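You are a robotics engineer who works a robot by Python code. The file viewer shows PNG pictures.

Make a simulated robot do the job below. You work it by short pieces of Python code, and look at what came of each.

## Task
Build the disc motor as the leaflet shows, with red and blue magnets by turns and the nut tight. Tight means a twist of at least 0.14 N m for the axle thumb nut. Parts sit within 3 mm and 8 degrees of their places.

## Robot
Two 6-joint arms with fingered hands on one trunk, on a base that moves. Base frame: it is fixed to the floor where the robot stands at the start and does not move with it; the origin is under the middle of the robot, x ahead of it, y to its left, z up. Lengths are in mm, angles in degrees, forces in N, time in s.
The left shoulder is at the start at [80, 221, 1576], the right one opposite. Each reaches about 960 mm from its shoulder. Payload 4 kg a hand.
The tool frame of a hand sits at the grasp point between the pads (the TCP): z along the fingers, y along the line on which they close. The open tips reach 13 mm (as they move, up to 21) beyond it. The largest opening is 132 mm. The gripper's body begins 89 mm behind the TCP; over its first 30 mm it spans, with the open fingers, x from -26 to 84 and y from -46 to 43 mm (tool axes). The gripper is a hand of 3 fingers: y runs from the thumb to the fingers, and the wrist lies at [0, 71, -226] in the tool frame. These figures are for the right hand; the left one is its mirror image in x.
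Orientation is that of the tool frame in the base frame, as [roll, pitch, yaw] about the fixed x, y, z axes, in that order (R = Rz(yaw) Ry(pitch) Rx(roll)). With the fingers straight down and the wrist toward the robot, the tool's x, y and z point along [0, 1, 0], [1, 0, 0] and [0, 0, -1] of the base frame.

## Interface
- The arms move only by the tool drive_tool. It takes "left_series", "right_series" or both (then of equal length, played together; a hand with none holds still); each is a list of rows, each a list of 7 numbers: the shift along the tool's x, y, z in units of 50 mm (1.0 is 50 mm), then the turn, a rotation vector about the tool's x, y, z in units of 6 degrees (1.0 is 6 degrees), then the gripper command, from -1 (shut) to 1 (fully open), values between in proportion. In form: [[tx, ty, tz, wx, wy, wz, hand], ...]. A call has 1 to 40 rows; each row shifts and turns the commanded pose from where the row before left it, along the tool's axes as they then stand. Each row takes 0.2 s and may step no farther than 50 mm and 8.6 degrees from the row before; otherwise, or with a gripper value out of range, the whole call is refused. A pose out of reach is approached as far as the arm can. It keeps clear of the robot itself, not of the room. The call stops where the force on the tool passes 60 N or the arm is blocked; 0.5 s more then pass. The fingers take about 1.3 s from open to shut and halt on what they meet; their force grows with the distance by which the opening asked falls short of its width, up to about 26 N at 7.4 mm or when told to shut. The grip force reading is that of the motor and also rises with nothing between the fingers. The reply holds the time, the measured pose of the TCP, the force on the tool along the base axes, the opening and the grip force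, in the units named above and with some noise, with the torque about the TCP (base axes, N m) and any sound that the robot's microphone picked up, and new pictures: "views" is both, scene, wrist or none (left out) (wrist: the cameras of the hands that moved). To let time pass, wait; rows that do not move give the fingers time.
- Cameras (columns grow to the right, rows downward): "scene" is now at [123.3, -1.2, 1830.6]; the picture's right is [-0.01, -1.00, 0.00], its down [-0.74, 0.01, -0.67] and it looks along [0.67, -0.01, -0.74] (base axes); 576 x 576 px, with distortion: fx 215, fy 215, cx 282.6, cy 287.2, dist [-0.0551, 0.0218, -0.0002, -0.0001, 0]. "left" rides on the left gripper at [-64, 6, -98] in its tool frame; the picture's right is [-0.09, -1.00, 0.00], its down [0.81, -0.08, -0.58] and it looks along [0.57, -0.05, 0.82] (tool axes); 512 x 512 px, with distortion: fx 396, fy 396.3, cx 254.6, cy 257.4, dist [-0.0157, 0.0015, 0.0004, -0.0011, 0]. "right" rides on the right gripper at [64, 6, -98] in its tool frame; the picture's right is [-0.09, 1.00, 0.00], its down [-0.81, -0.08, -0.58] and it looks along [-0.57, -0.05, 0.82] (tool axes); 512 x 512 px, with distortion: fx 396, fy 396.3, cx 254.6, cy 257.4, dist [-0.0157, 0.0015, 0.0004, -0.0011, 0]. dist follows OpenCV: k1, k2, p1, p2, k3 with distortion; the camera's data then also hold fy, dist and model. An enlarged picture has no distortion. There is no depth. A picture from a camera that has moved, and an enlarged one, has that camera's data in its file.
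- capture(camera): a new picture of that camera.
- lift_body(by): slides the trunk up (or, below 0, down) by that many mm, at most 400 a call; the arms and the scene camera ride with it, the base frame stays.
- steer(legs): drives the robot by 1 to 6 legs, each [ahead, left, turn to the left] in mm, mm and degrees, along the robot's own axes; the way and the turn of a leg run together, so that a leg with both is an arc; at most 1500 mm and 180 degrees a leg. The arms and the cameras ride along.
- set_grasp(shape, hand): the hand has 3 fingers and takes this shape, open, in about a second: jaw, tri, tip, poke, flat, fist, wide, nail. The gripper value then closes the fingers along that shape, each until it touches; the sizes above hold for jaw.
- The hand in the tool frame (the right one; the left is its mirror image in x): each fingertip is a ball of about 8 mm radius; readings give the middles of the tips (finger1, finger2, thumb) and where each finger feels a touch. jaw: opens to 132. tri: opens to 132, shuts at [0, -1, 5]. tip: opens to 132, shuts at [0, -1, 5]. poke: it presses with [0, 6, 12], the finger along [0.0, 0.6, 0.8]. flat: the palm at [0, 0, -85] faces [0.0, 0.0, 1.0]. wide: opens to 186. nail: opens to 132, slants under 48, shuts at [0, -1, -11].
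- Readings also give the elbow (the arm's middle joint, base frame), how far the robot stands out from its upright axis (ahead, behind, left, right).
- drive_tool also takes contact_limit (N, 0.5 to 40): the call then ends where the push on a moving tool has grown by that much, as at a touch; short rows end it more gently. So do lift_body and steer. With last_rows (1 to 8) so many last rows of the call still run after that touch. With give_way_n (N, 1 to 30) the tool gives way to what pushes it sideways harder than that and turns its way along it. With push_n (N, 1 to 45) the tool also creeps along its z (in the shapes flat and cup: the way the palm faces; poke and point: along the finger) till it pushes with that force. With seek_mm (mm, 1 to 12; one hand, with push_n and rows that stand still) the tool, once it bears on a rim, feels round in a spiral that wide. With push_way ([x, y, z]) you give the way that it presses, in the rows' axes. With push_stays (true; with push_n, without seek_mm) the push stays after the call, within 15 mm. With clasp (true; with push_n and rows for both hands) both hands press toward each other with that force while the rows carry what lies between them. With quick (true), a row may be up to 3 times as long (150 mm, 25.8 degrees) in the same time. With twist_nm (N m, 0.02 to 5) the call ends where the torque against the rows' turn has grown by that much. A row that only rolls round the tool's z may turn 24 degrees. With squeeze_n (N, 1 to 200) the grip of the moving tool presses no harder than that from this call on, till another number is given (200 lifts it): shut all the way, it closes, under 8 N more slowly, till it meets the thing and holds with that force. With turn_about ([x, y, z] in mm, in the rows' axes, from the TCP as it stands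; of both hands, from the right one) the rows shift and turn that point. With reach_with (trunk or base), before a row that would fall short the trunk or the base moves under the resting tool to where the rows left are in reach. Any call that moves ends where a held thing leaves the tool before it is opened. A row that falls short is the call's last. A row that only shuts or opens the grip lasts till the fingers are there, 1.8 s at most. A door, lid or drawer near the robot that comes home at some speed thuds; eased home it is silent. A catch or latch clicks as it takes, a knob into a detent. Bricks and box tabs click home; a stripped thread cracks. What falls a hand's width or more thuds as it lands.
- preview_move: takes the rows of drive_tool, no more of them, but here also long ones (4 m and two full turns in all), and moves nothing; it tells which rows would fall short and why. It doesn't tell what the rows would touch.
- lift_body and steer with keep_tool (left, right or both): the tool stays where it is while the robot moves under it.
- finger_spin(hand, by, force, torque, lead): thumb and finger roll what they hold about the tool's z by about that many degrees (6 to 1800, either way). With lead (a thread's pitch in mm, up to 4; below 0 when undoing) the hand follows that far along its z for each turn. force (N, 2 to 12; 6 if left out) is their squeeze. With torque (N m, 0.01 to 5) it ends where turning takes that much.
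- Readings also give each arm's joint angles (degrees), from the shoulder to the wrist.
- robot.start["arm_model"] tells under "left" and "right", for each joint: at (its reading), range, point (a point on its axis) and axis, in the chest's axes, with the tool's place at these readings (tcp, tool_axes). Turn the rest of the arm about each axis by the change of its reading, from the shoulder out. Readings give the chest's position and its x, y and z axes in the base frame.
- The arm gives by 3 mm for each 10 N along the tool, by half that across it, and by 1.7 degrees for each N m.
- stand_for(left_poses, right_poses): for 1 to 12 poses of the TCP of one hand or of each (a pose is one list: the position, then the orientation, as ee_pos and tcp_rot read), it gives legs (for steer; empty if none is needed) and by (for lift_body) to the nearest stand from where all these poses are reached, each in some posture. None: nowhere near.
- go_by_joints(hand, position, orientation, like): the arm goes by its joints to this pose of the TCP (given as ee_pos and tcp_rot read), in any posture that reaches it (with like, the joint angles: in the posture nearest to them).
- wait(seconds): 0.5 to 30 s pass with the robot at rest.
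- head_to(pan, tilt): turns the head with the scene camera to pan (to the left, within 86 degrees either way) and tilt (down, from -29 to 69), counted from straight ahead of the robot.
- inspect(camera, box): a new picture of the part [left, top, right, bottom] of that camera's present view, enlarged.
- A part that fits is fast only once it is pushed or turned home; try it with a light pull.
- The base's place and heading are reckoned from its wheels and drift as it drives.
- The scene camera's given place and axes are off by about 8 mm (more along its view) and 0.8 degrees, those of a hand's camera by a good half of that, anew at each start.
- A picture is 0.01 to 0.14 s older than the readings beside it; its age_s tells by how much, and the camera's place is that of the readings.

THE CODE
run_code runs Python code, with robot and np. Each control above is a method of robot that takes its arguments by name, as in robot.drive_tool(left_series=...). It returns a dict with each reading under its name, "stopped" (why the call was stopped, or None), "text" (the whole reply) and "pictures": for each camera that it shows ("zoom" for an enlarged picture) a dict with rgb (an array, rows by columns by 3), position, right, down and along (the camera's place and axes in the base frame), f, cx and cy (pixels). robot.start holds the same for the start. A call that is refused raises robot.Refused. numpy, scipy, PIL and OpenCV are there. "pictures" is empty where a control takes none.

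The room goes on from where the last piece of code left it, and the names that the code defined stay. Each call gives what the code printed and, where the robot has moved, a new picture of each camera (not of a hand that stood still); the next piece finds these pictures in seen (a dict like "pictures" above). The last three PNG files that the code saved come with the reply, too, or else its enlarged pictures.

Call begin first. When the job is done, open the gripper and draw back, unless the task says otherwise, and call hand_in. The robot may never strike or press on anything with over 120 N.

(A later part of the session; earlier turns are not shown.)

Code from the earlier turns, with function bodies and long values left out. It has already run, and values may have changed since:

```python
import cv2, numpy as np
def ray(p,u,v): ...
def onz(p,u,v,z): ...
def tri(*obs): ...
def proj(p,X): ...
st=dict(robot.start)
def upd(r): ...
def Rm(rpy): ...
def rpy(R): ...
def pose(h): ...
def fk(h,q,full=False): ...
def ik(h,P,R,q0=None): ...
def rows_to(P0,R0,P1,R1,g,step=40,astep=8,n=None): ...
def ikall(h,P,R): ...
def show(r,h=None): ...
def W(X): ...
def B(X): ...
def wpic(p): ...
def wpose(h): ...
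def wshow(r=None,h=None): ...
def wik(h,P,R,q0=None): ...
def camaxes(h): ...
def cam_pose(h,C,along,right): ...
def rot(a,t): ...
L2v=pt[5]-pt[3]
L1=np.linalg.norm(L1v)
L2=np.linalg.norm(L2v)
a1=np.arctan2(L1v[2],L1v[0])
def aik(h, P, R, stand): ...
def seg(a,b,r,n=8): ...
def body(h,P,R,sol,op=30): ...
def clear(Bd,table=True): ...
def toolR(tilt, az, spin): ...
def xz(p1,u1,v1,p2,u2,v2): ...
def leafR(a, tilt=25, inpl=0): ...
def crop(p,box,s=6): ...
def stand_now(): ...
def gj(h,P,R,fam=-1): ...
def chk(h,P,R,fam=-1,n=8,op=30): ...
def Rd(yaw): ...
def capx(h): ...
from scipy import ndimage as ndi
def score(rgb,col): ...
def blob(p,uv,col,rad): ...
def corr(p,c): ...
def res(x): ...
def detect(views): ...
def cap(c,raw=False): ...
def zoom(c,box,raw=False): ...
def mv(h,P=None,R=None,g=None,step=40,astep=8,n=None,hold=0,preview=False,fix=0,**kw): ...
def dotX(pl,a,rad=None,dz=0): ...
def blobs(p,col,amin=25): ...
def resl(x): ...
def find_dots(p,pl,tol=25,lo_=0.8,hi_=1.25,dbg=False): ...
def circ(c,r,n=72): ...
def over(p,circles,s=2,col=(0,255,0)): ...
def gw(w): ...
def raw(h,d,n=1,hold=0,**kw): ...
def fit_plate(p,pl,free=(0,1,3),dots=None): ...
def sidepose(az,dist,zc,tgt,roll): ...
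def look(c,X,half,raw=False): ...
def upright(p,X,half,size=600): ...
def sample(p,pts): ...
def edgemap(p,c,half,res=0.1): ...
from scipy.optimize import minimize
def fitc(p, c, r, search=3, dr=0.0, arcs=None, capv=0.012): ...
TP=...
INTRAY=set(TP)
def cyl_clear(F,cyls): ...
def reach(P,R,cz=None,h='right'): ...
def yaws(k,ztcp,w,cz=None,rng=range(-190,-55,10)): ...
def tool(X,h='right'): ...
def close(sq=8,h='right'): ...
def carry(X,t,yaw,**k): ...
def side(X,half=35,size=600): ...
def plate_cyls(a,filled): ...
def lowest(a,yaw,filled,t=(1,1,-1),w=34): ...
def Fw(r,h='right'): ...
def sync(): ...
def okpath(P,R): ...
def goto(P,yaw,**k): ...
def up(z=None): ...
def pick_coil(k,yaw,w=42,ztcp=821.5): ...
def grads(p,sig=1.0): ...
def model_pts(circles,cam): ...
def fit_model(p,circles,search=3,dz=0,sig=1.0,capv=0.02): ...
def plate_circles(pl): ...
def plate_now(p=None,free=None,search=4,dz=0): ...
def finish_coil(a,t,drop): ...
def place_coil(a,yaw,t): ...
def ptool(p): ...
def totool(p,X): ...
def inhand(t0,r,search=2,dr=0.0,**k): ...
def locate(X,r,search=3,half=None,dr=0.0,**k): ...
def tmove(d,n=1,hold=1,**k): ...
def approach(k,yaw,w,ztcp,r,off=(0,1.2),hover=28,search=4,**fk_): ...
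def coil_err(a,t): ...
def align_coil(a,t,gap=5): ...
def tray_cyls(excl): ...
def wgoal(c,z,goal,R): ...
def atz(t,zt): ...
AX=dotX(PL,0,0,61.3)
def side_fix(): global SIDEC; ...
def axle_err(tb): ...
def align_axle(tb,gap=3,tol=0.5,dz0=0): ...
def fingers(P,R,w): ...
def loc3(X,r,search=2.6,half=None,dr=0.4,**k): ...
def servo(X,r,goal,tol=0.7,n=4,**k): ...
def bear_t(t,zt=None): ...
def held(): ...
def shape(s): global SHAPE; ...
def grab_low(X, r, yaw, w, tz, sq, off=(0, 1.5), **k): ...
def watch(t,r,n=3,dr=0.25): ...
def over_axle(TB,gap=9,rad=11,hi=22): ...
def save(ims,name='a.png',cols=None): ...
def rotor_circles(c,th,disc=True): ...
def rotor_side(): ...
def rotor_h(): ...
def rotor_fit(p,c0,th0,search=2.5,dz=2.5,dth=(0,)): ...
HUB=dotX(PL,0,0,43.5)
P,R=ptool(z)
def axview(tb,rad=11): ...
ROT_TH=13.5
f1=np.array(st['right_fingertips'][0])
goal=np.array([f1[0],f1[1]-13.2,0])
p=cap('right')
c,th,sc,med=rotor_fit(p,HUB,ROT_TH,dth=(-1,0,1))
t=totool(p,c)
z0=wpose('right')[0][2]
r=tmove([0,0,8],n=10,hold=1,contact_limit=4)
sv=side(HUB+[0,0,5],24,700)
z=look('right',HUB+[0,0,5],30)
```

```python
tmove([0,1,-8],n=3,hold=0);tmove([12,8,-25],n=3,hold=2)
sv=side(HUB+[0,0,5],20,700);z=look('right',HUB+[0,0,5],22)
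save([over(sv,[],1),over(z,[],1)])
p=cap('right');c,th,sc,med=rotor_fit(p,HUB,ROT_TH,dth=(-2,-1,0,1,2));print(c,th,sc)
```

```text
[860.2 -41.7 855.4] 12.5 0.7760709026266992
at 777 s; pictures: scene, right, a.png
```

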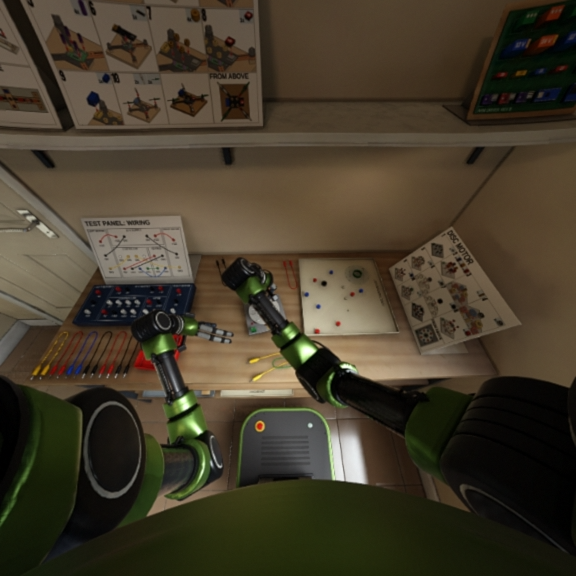

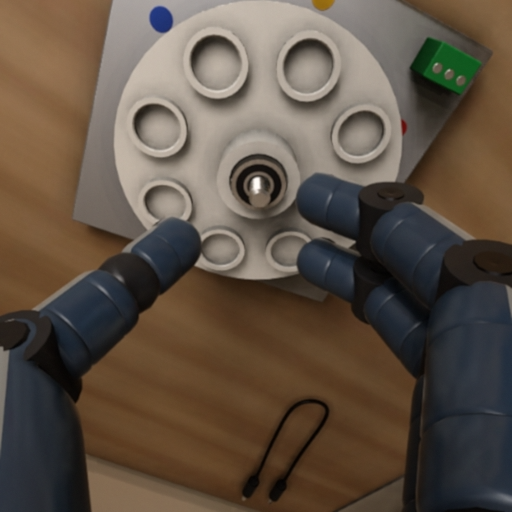

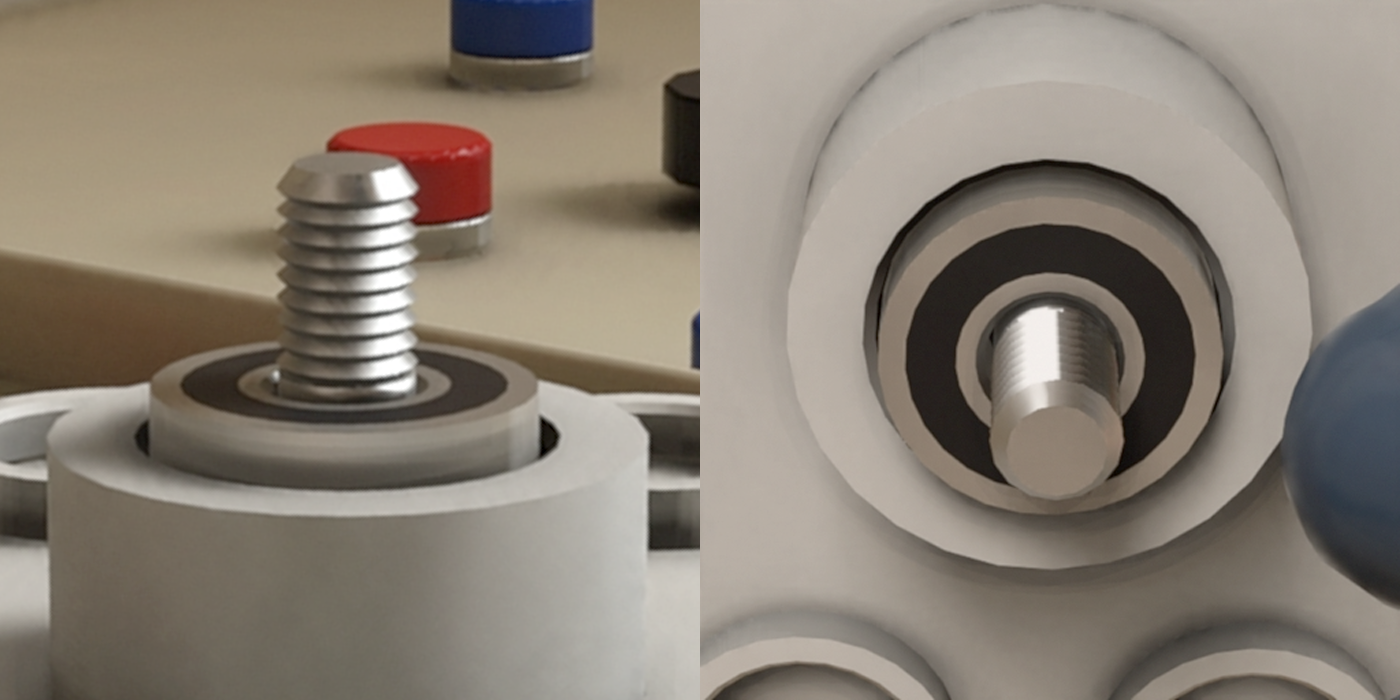

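View /workdir/runs/start0/leaf1.png

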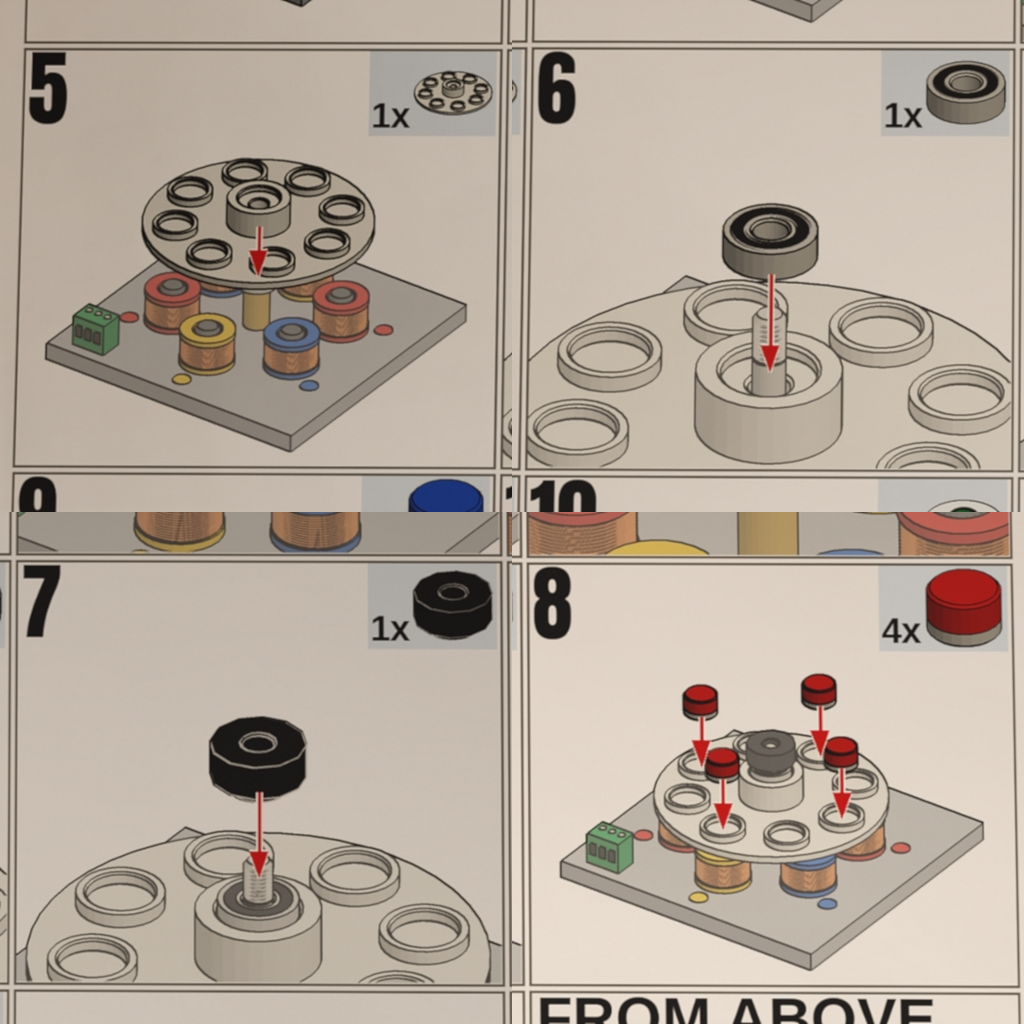

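```python
ROT_TH=13.0
mv('right',[862,-45,915],hold=0)
goto([950,-250,915],-130,step=30)
r=shape('tip');print(r['right_fingertips'],r['right_grip_width'])
r=mv('right',g=gw(38),n=1,hold=2);print(r['right_fingertips'],r['right_grip_width'])
print(yaws('nut',817.5,38))
X=np.array(TP['nut']);goto(X+[0,0,45],-130,hold=2)
z=look('right',X,26);sv=side(X+[0,0,-5],22,600)
save([over(z,[(X,12)],1),over(sv,[],1)])
```

```text
[[12.5, 73.6, 5.1], [-12.4, 72.1, 6.4], [0.2, -75.1, 5.8]] 131.4
[[11.9, 27.6, 5.2], [-11.7, 26.9, 4.3], [-0.2, -28.3, 4.1]] 37.8
[(-190, -4.3, 'r1', 37), (-180, -3.2, 'r1', 44), (-170, 0.6, 'r1', 49), (-160, 5.7, 'r1', 54), (-150, 10.4, 'r1', 59), (-140, 15.4, 'r1', 62), (-130, 20.6, 'r1', 66), (-120, 25.7, 'r1', 68), (-110, 27.8, 'b1', 70), (-100, 27.7, 'r1', 71)]
at 785 s; pictures: scene, right, a.png
```

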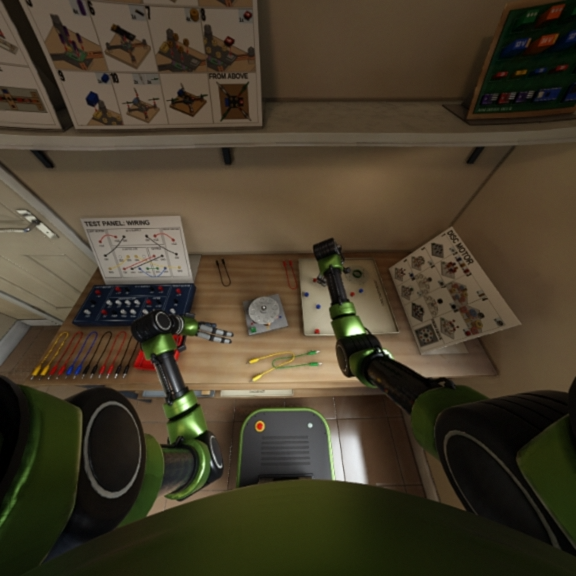

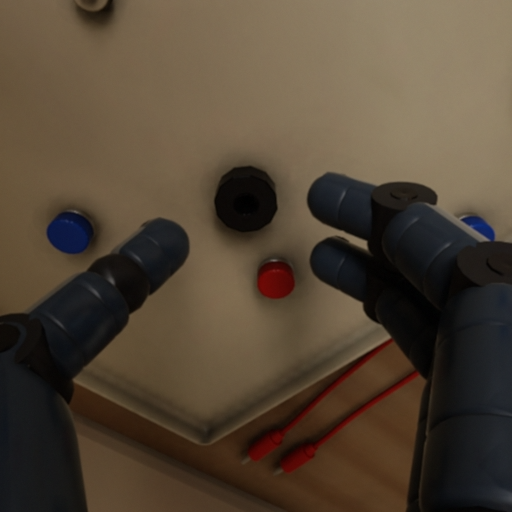

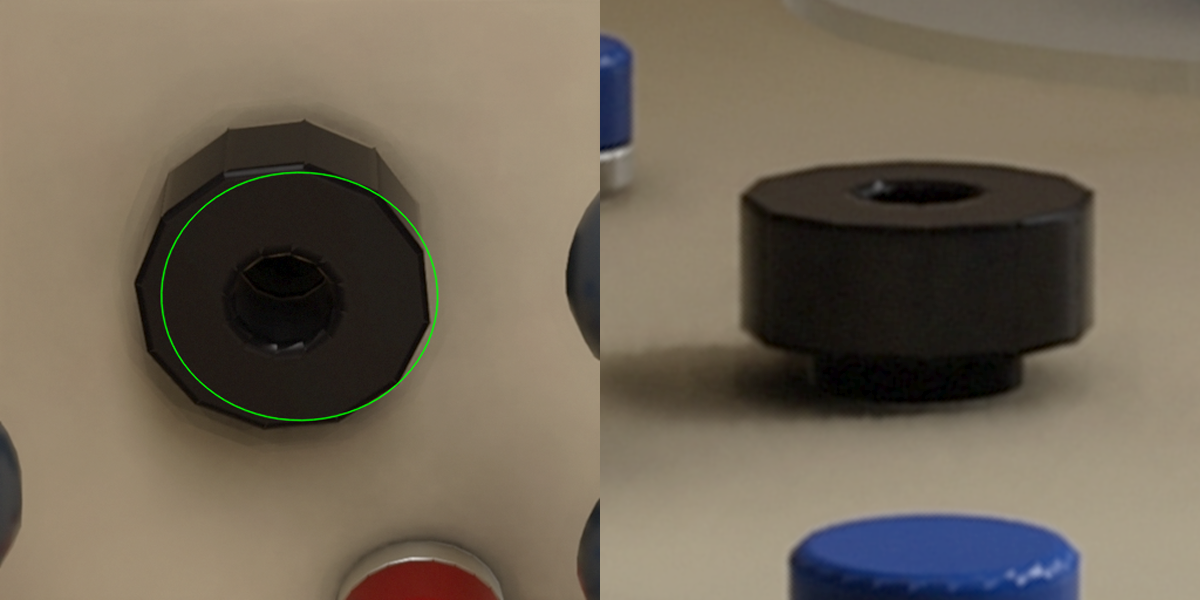

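```python
def nut_pts(c,a,Rn=13.0):
    t=np.radians(a+30*np.arange(12));u=np.c_[np.cos(t),np.sin(t),0*t]
    return np.vstack([c+(Rn-0.6)*u,c+Rn*u-[0,0,0.6],c+Rn*u-[0,0,9.4],c+(Rn-0.6)*u-[0,0,10]])
def nutfit(p,c0,a0=None,free_z=True,Rn=13.0):
    g=cv2.GaussianBlur(p['rgb'].astype(np.float32).mean(2)/255,(0,0),1.0)
    def sc(x,off=2.0):
        c=c0+[x[0],x[1],x[3] if free_z else 0];h=cv2.convexHull(proj(p,nut_pts(c,x[2],Rn)).astype(np.float32))[:,0]
        a=h;b=np.roll(h,-1,0);L=np.linalg.norm(b-a,axis=1);t=(b-a)/L[:,None];n=np.c_[t[:,1],-t[:,0]]
        n*=np.sign(((a-h.mean(0))*n).sum(1))[:,None]
        s=np.linspace(.05,.95,8)[:,None,None];Q=a+(b-a)*s
        o=ndi.map_coordinates(g,[(Q+off*n)[...,1],(Q+off*n)[...,0]],order=1);i=ndi.map_coordinates(g,[(Q-off*n)[...,1],(Q-off*n)[...,0]],order=1)
        return float((((o-i)/(o+i+0.02)).mean(0)*L).sum()/L.sum())
    best=max(((sc([a,b,t,0],6),a,b,t) for a in np.arange(-3,3.1,1) for b in np.arange(-3,3.1,1) for t in ([a0] if a0 is not None else range(0,30,6))))
    x=np.r_[best[1:],0.]
    for off,sz in((5,0.6),(2.5,0.3),(1.5,0.2)):
        x=minimize(lambda x:-sc(x,off),x,method='Nelder-Mead',options=dict(initial_simplex=x+np.r_[np.zeros((1,4)),np.diag([sz,sz,sz*5,sz*2])],xatol=0.01,fatol=1e-5)).x
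    return c0+[x[0],x[1],x[3] if free_z else 0],x[2],sc(x,2.5)
def nutover(p,c,a,Rn=13.0):
    im=over(p,[(c,5.2)],1);h=cv2.convexHull(proj(p,nut_pts(c,a,Rn)).astype(np.float32))[:,0]
    cv2.polylines(im,[np.round(h*16).astype(np.int32)],True,(0,255,0),1,cv2.LINE_AA,4);return im
c,a,sc=nutfit(z,X+[0,0,0.5]);print(c,a,sc,totool(z,c))
t=totool(z,c);tmove([t[0],t[1]-1.0,t[2]-22],n=3,hold=3)
z2=look('right',c,24);c2,a2,sc=nutfit(z2,c,a);print(c2,a2,sc,totool(z2,c2))
save([nutover(z,c,a),nutover(z2,c2,a2)])
```

```text
[1004.6 -310.3  816.2] 5.9899540550502515 0.4981144368648529 [-6.6 -3.1 42.1]
[1005.1 -310.1  815.5] 6.08190210698587 0.47247686982154846 [ 1.4  2.7 23.3]
at 786 s; pictures: scene, right, a.png
```

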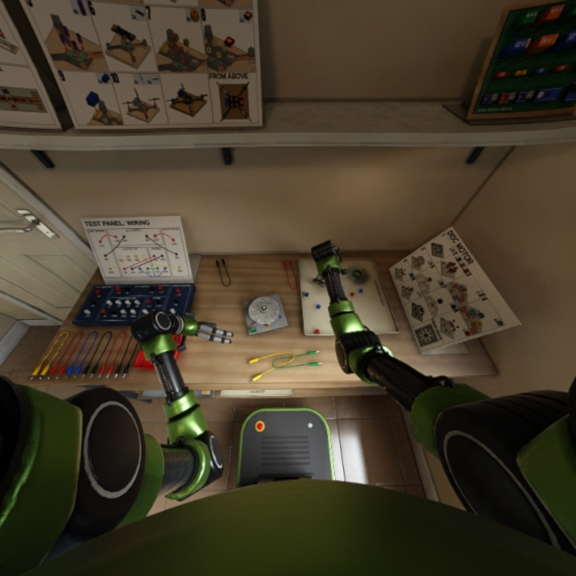

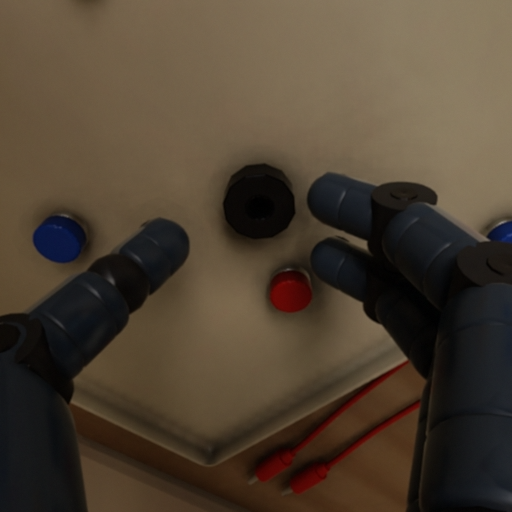

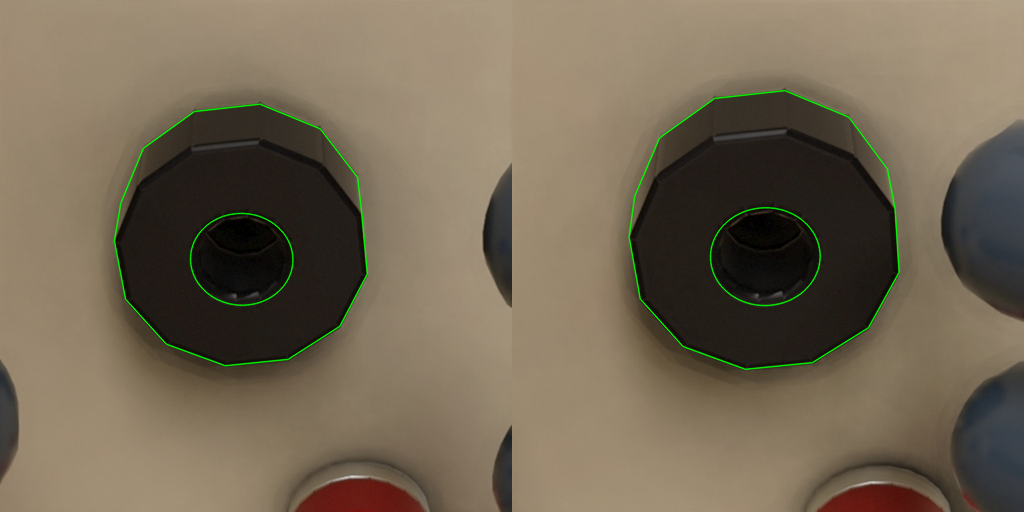

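```python
def nutloc(c,a,**k):
    z=look('right',c,24);c,a,sc=nutfit(z,c,a,**k);t=totool(z,c);print('nut',c,round(a,1),round(sc,2),'t',t);return c,a,t,z
t=totool(z2,c2);tmove([t[0],t[1]-1.4,t[2]-6],n=4,hold=3)
c,a,t,z=nutloc(c2,a2)
if np.hypot(t[0],t[1]-1.4)>0.7:
    tmove([t[0],t[1]-1.4,0],hold=3);c,a,t,z=nutloc(c,a)
r_=tmove([0,0,7],n=7,hold=0,contact_limit=2.2);print('floor',r_['stopped'])
tmove([0,0,-0.8],hold=2);c,a,t,z=nutloc(c,a)
if np.hypot(t[0],t[1]-1.4)>1.0:
    tmove([t[0],t[1]-1.4,-0.2],hold=3);c,a,t,z=nutloc(c,a)
save([nutover(z,c,a),side(c-[0,0,5],30,512)])
```

```text
nut [1005.6 -310.7  816.1] 5.9 0.47 t [0.1 1.8 5.7]
floor stopped in row 7 (right hand): the force on the tool changed by as much as was asked; the commanded pose now lies on the row's line, as far along as the tool got
nut [1005.9 -310.9  815.9] 5.9 0.45 t [1.  2.9 2.5]
nut [1005.6 -309.3  816. ] 6.1 0.48 t [0.1 1.  2.7]
Traceback (most recent call last):
  File "code143", line 11, in <module>
    save([nutover(z,c,a),side(c-[0,0,5],30,512)])
    ~~~~^^^^^^^^^^^^^^^^^^^^^^^^^^^^^^^^^^^^^^^^^
  File "code112", line 4, in save
    _save(ims,name,cols);im=Image.open(name)
    ~~~~~^^^^^^^^^^^^^^^
  File "code56", line 41, in save
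    hmax=max(i.shape[0] for i in ims);ims=[cv2.resize(i,(int(i.shape[1]*hmax/i.shape[0]),hmax),interpolation=cv2.INTER_CUBIC) for i in ims]
  File "code56", line 41, in <genexpr>
    hmax=max(i.shape[0] for i in ims);ims=[cv2.resize(i,(int(i.shape[1]*hmax/i.shape[0]),hmax),interpolation=cv2.INTER_CUBIC) for i in ims]
             ^^^^^^^
AttributeError: 'dict' object has no attribute 'shape'
at 791 s; pictures: scene, right, 1384_zoom.png, 1387_zoom.png, 1389_zoom.png
```

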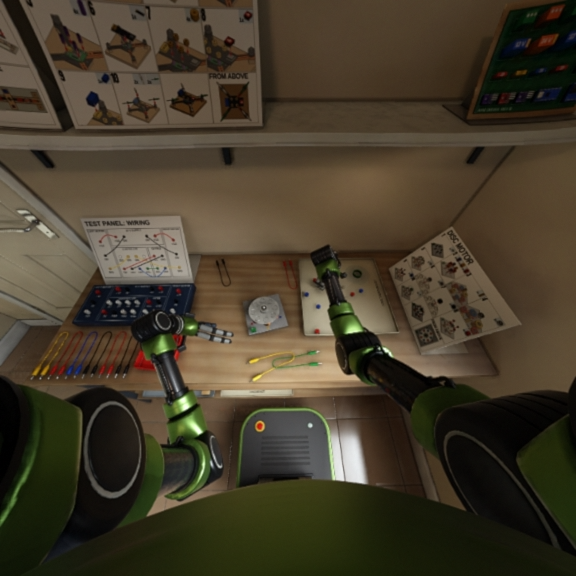

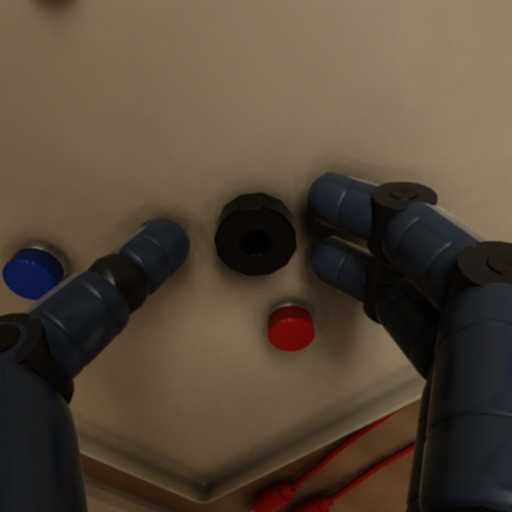

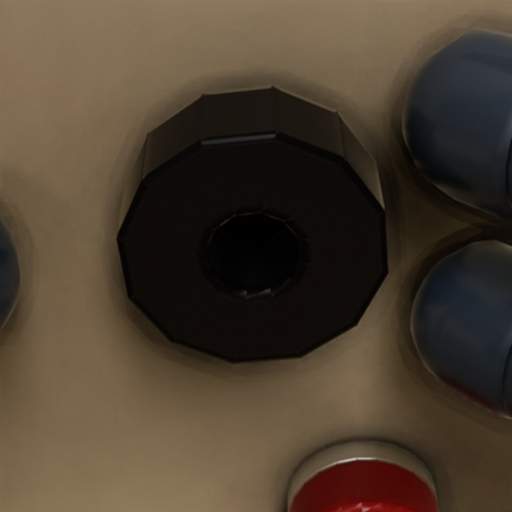

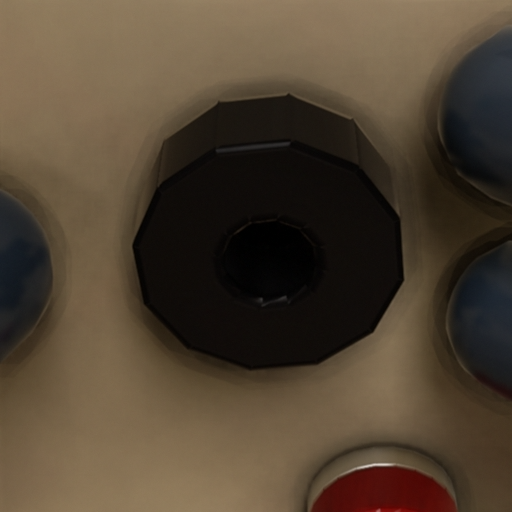

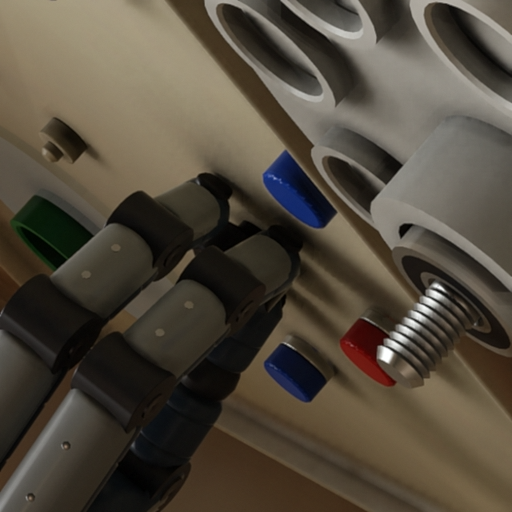

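```python
r=close(6)
c,a,t,z=nutloc(c,a)
im1=nutover(z,c,a)
r_=raw('right',[0,0,7],n=3,hold=2)
r=upd(robot.wait(seconds=1));print(r['right_grip_width'],r['right_finger_force'],r.get('right_touch'),r['right_fingertips'])
c,a,t,z=nutloc(c+[0,0,7],a)
save([im1,nutover(z,c,a),over(side(c-[0,0,5],30,512),[],1)])
```

```text
closed w 18.5 f 6.1 tips [[12.0, 18.7, 4.3], [-12.0, 17.5, 5.6], [-0.2, -16.3, 4.1]] touch [[8.0, 13.3, 4.7], [-9.1, 13.2, 4.7], [0.0, -8.6, 3.8]] F [ 0.3 -0.1  0. ]
nut [1004.6 -308.6  816.7] 6.4 0.34 t [0.2 2.2 2. ]
16.1 6.5 [[8.2, 14.1, 5.2], [-9.0, 11.6, 4.9], [0.3, -9.8, 5.1]] [[11.7, 18.6, 4.9], [-12.0, 17.5, 5.6], [-0.2, -15.9, 4.6]]
nut [1004.8 -309.2  821.3] 5.2 0.34 t [0.  1.7 2.8]
at 795 s; pictures: scene, right, a.png
```

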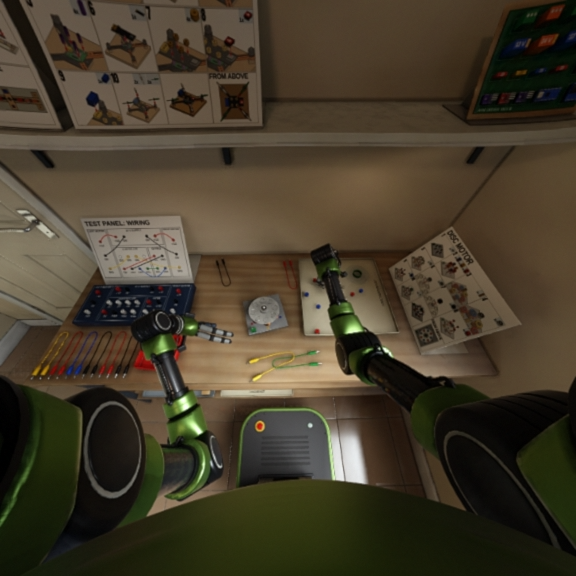

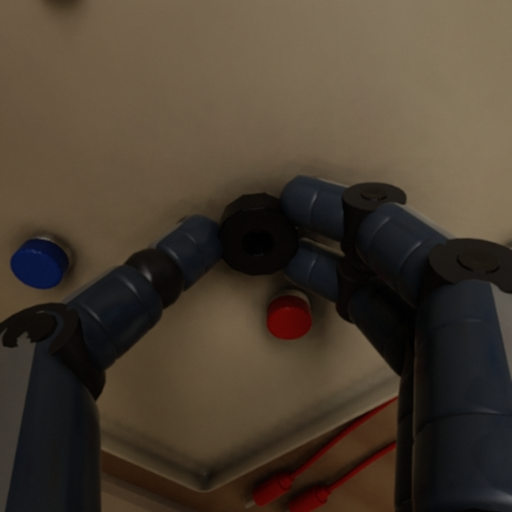

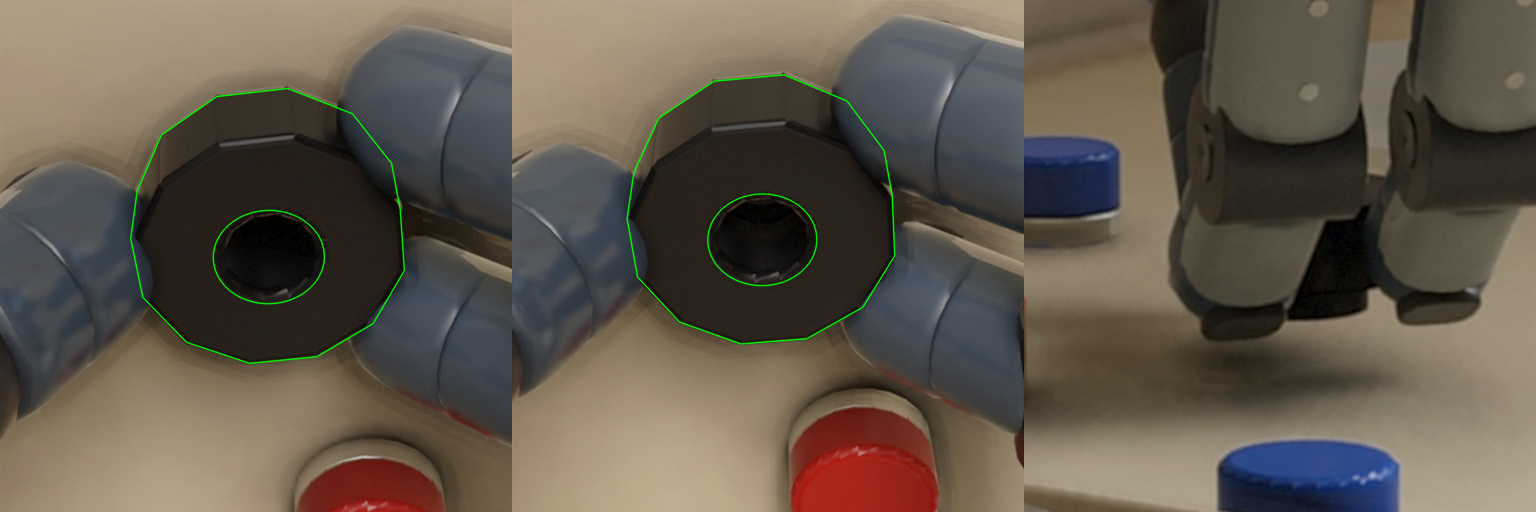

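```python
INTRAY.discard('nut');TN=np.array([0.1,1.9,2.5]);TNB=TN+[0,0,14]
raw('right',[0,0,50],n=4)
goto([930,-220,910],-132,step=20)
R=Rd(-138);goto(AX+[0,0,20]-R@TNB,-138,step=20,astep=5);print('w',st['right_grip_width'])
mv('right',AX+[0,0,6]-R@TNB,R,step=6,hold=3)
def nutview():
    p=cap('right');c,th,sc,med=rotor_fit(p,HUB,ROT_TH,dth=(-1,0,1));th_=totool(p,c);P,R=ptool(p)
    yaw=np.degrees(np.arctan2(R[1,0],R[0,0]))
    cn,an,t,z=nutloc(P+R@TN,(yaw+135.5)%30);print('hub',c,th,round(sc,2),'hub in tool',th_,'err',t-th_)
    sv=side(AX+[0,0,2],24,700)
    save([over(sv,[],1),nutover(z,cn,an)])
nutview()
```

```text
Traceback (most recent call last):
  File "code145", line 3, in <module>
    goto([930,-220,910],-132,step=20)
    ~~~~^^^^^^^^^^^^^^^^^^^^^^^^^^^^^
  File "code68", line 13, in goto
    assert okpath(M,Rd(-125)),'no path 1'
           ~~~~~~^^^^^^^^^^^^
AssertionError: no path 1
at 797 s; pictures: scene, right
```

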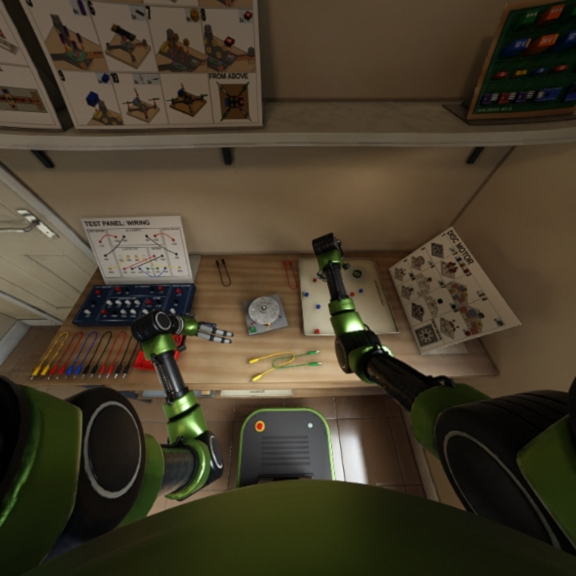

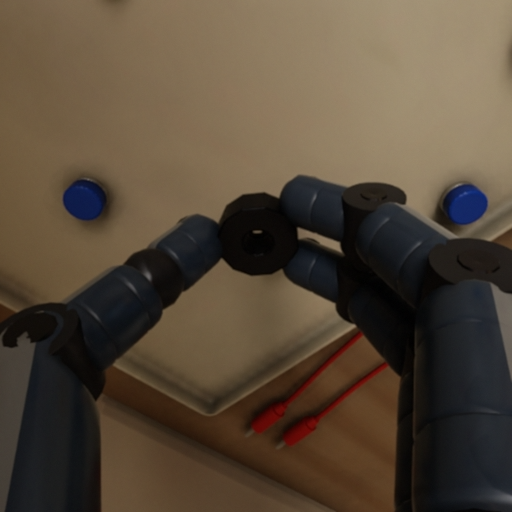

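```python
wshow();print(stand_now())
print(chk('right',[930,-220,910],Rd(-132)))
print(mv('right',[930,-220,910],Rd(-132),preview=True)[:400])
```

```text
left P [743.3 105.6 898.5] rpy [138.4 -29.6 -20.7] F [0.3 0.4 0.4] M [-0.0, 0.02, 0.0] w 130.6 gf 0.1 q [26, -9, 0, 123, 22, -93, -131]
 right P [1004.5 -308.2  876.4] rpy [-179.8    0.  -130. ] F [ 1.6  0.2 -1.1] M [0.0, 0.0, 0.0] w 16.1 gf 6.0 q [-8, 29, 0, 76, -30, -77, -132]
(318.1650484527825, -119.94582920234693, -0.30000000000000426, 1359.7)
[None, None, None, None, None, None, None, None]
every row is in reach
right fingertips at the last pose, as now bent (base frame): [[1559.0, -241.0, 904.0], [1552.0, -218.0, 904.0], [1588.0, -220.0, 904.0]]
at 797 s; pictures: scene
```

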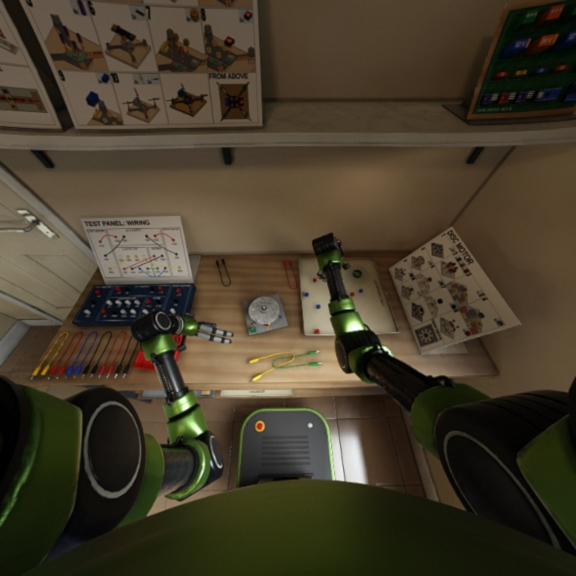

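```python
import linecache
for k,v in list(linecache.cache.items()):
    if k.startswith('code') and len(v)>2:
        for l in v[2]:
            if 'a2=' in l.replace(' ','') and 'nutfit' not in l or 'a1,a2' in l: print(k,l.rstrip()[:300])
print(a1,a2,L1,L2)
```

```text
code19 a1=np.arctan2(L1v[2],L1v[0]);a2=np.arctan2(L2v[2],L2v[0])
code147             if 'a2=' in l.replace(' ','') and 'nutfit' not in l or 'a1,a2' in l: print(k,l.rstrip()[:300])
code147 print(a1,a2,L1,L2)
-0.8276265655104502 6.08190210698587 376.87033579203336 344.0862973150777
at 797 s; pictures: none, as the robot has not moved
```

```python
a2=np.arctan2(L2v[2],L2v[0])
import types
def freeze(f): return types.FunctionType(f.__code__,dict(globals()),f.__name__,f.__defaults__)
aik=freeze(aik);side=freeze(side);ptool=freeze(ptool);atz=freeze(atz)
print(reach(*wpose('right')),chk('right',[930,-220,910],Rd(-132)))
goto([930,-220,910],-132,step=20)
R=Rd(-138);goto(AX+[0,0,20]-R@TNB,-138,step=20,astep=5);print('w',st['right_grip_width'])
mv('right',AX+[0,0,6]-R@TNB,R,step=6,hold=3)
def nutview():
    p=cap('right');c,th,sc,med=rotor_fit(p,HUB,ROT_TH,dth=(-1,0,1));th_=totool(p,c);P,R=ptool(p)
    yaw=np.degrees(np.arctan2(R[1,0],R[0,0]))
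    cn,an,t,z=nutloc(P+R@TN,(yaw+135.5)%30);print('hub',c,th,round(sc,2),'hub in tool',th_,'err',t-th_)
    sv=side(AX+[0,0,2],24,700)
    save([over(sv,[],1),nutover(z,cn,an)])
nutview()
```

```text
[  -8.4   29.5    0.    74.7  -29.6  -76.9 -132.3] [[77, -30, -79, -132], [80, -31, -81, -131], [82, -31, -83, -130], [84, -32, -85, -130], [86, -32, -86, -129], [88, -33, -88, -128], [89, -34, -90, -128], [91, -34, -92, -127]]
w 17.4
nut [858.6 -38.7 895.1] 27.3 0.43 t [0.2 2.1 2.2]
hub [859.3 -41.7 855.1] 12.0 0.63 hub in tool [ 1.7 -0.8 42.1] err [ -1.5   2.9 -39.9]
at 802 s; pictures: scene, right, a.png
```

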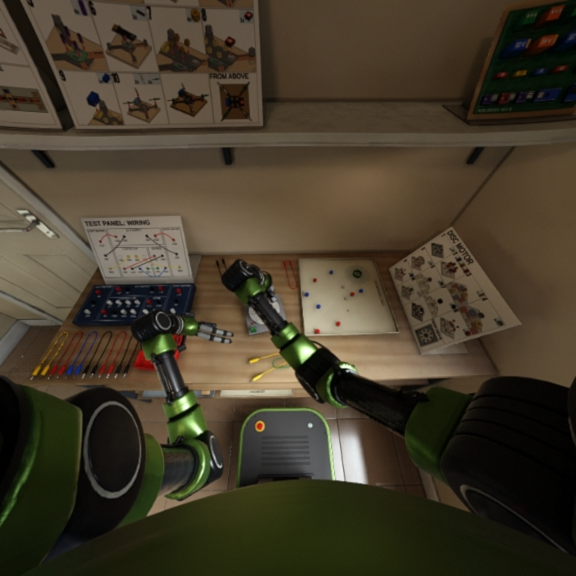

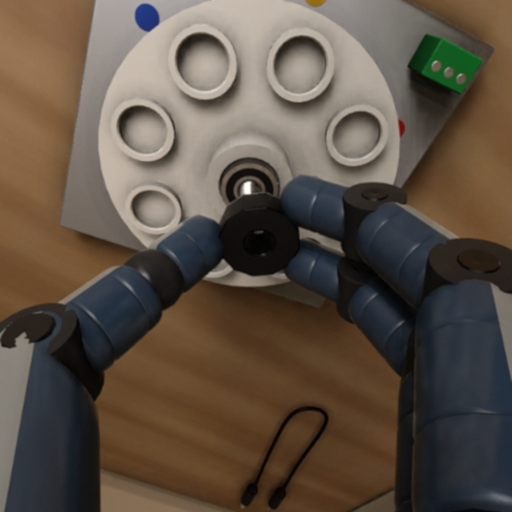

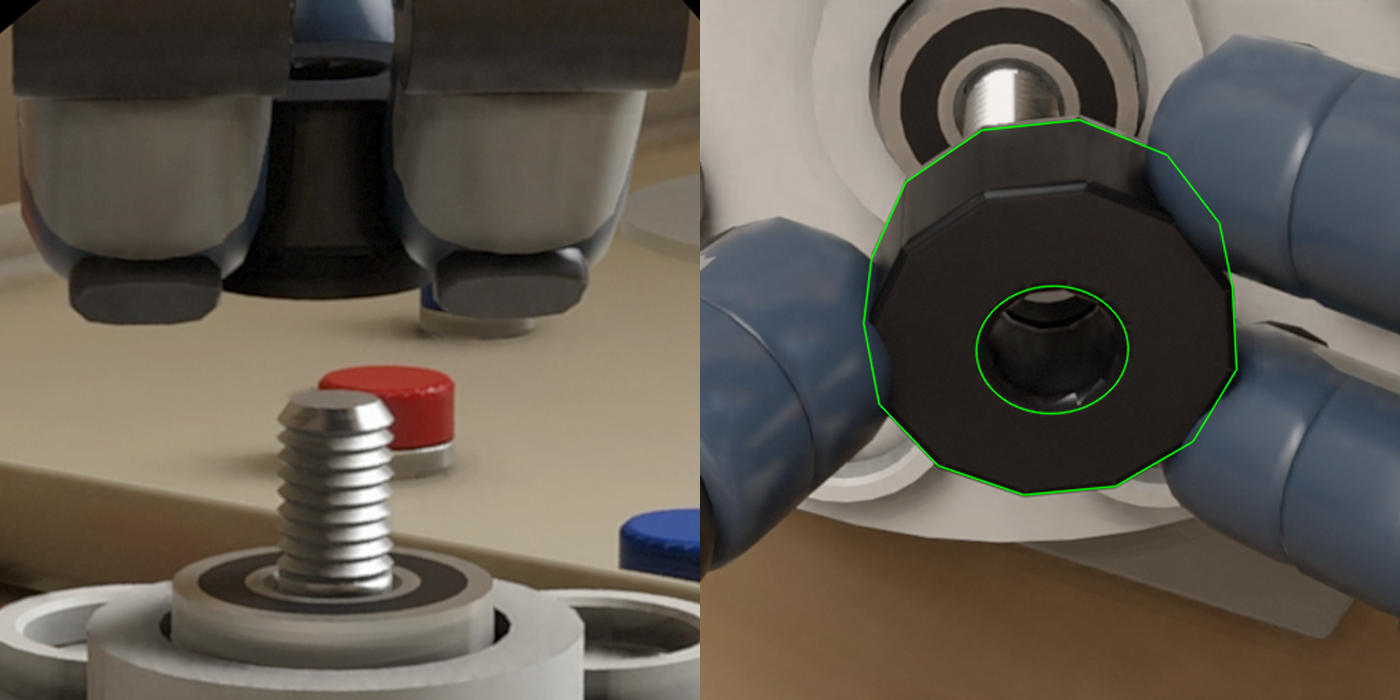

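```python
tmove([0.4,-2.9,5.5],n=2,hold=4);nutview()
```

```text
nut [861.1 -41.6 887.8] 27.2 0.42 t [0.2 2.1 2.2]
hub [859.8 -42.4 854.3] 12.0 0.61 hub in tool [ 1.7  2.2 35.6] err [ -1.5  -0.1 -33.4]
at 804 s; pictures: scene, right, a.png
```

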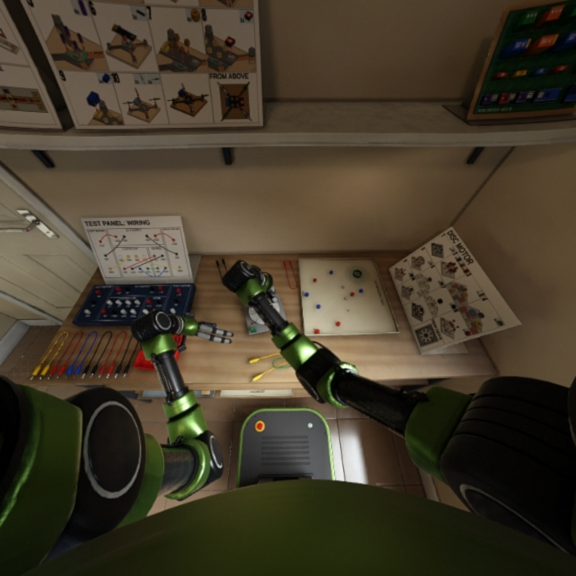

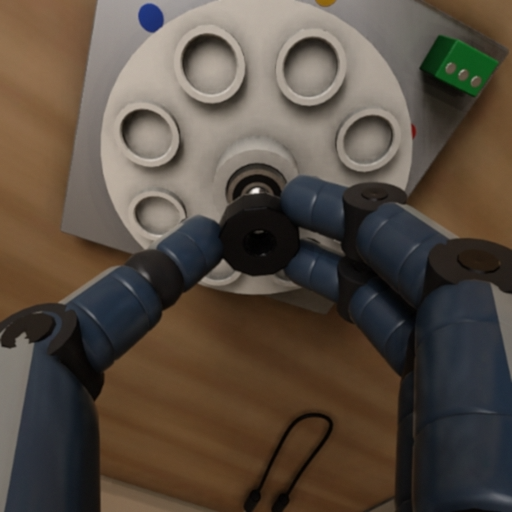

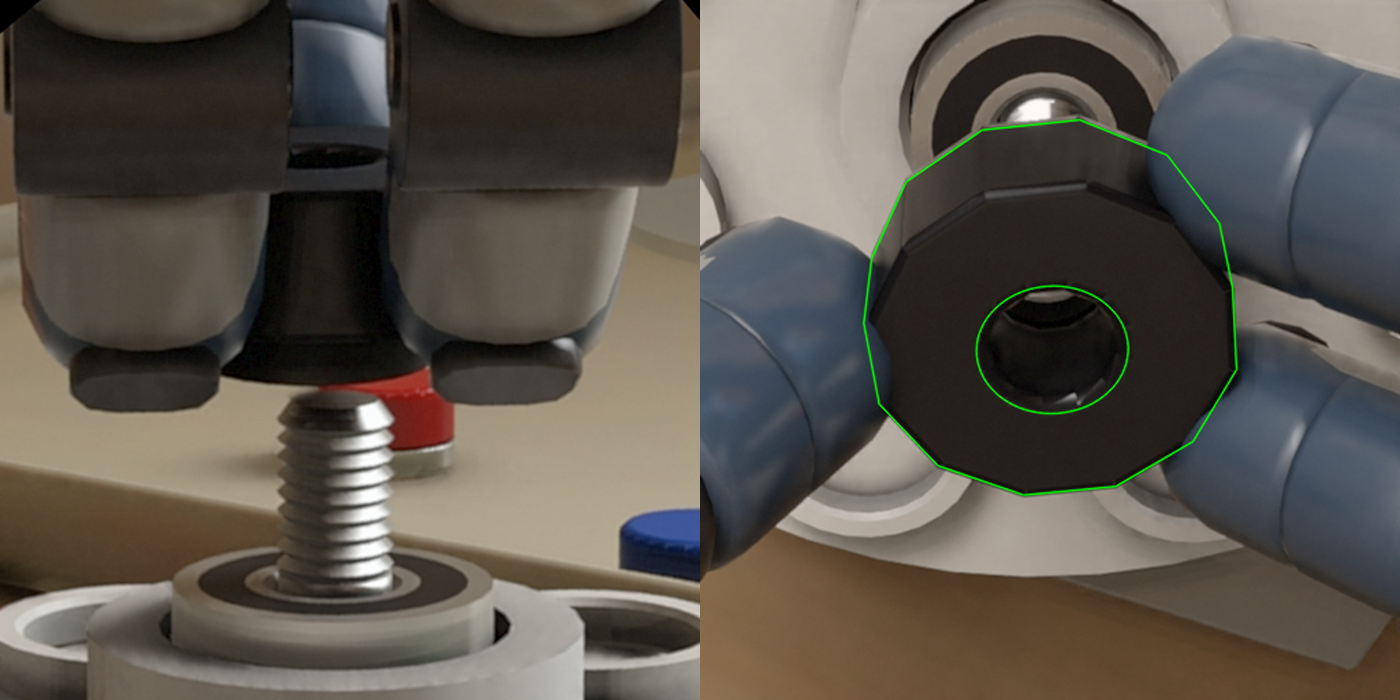

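```python
tmove([0.8,0,0.5],n=1,hold=2);z0=wpose('right')[0][2]
r=tmove([0,0,9],n=12,hold=1,contact_limit=2.5);print(r['stopped'],z0-wpose('right')[0][2],Fw(r),r.get('sound'))
r=upd(robot.wait(seconds=0.5));print(Fw(r));nutview()
```

```text
None 10.0 [-0.9 -1.5  0.3] None
[-0.8 -1.7 -0.1]
nut [859.8 -42.4 878.8] 27.8 0.39 t [0.5 1.6 2.3]
hub [859.5 -43.2 854.5] 12.0 0.62 hub in tool [ 1.1  1.1 26.6] err [ -0.7   0.5 -24.3]
at 808 s; pictures: scene, right, a.png
```

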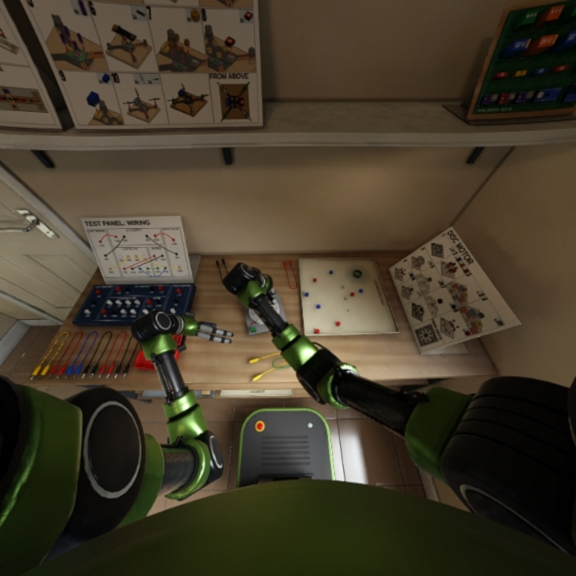

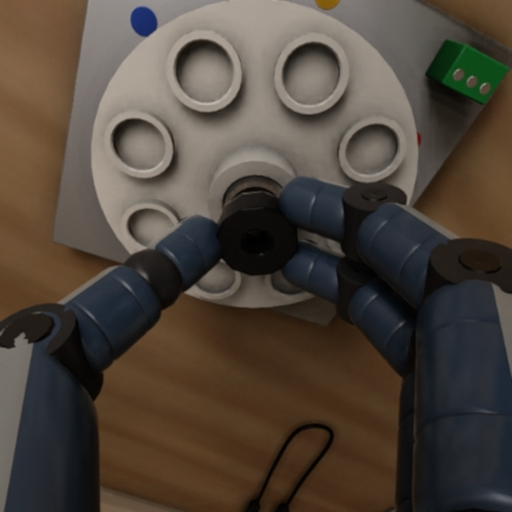

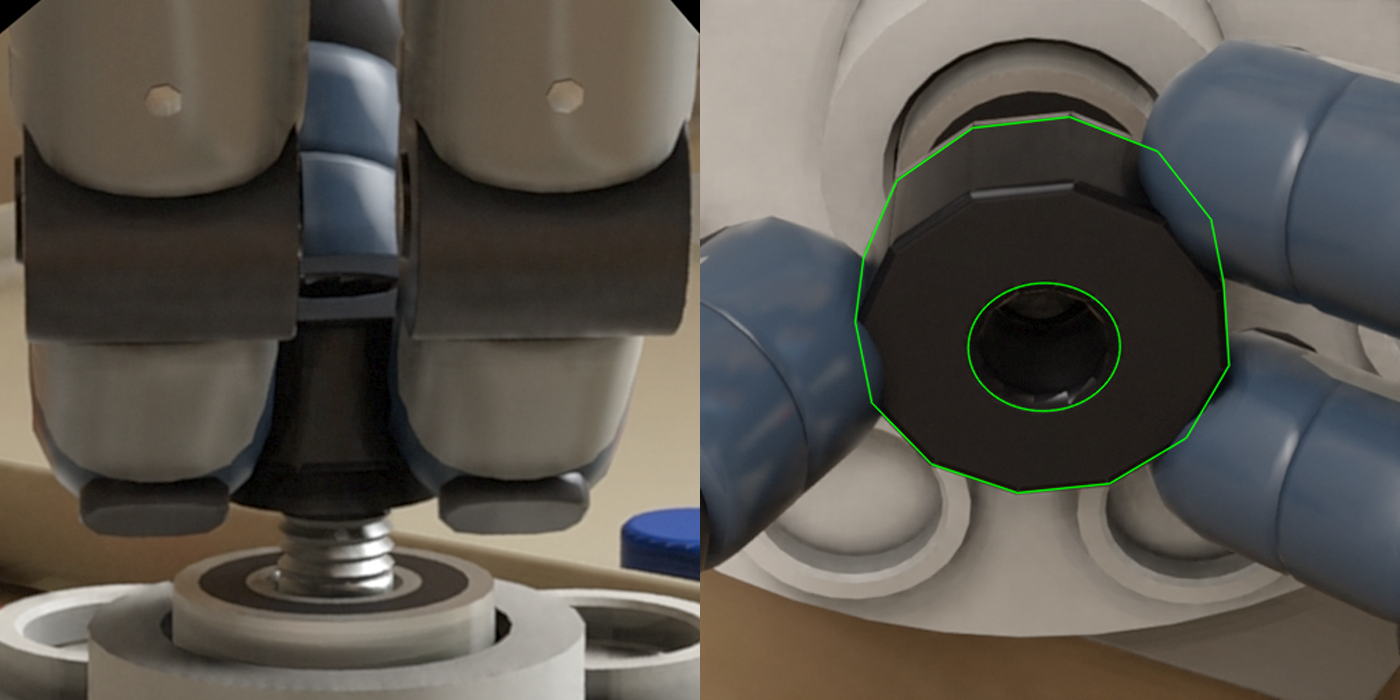

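```python
z0=wpose('right')[0][2]
r=tmove([0,0,5],n=10,hold=1,contact_limit=2.5);print(r['stopped'],z0-wpose('right')[0][2],Fw(r),r.get('sound'))
r=upd(robot.wait(seconds=0.5));print(Fw(r));nutview()
```

```text
stopped in row 5 (right hand): the force on the tool changed by as much as was asked; the commanded pose now lies on the row's line, as far along as the tool got 0.20000000000004547 [-0.  -1.7  1. ] None
[ 0.4 -1.6  0.8]
nut [859.2 -41.4 877.3] 28.0 0.39 t [0.6 1.5 2. ]
hub [859.  -41.7 853.8] 12.0 0.63 hub in tool [ 0.8  1.4 25.5] err [ -0.2   0.2 -23.5]
at 810 s; pictures: scene, a.png
```

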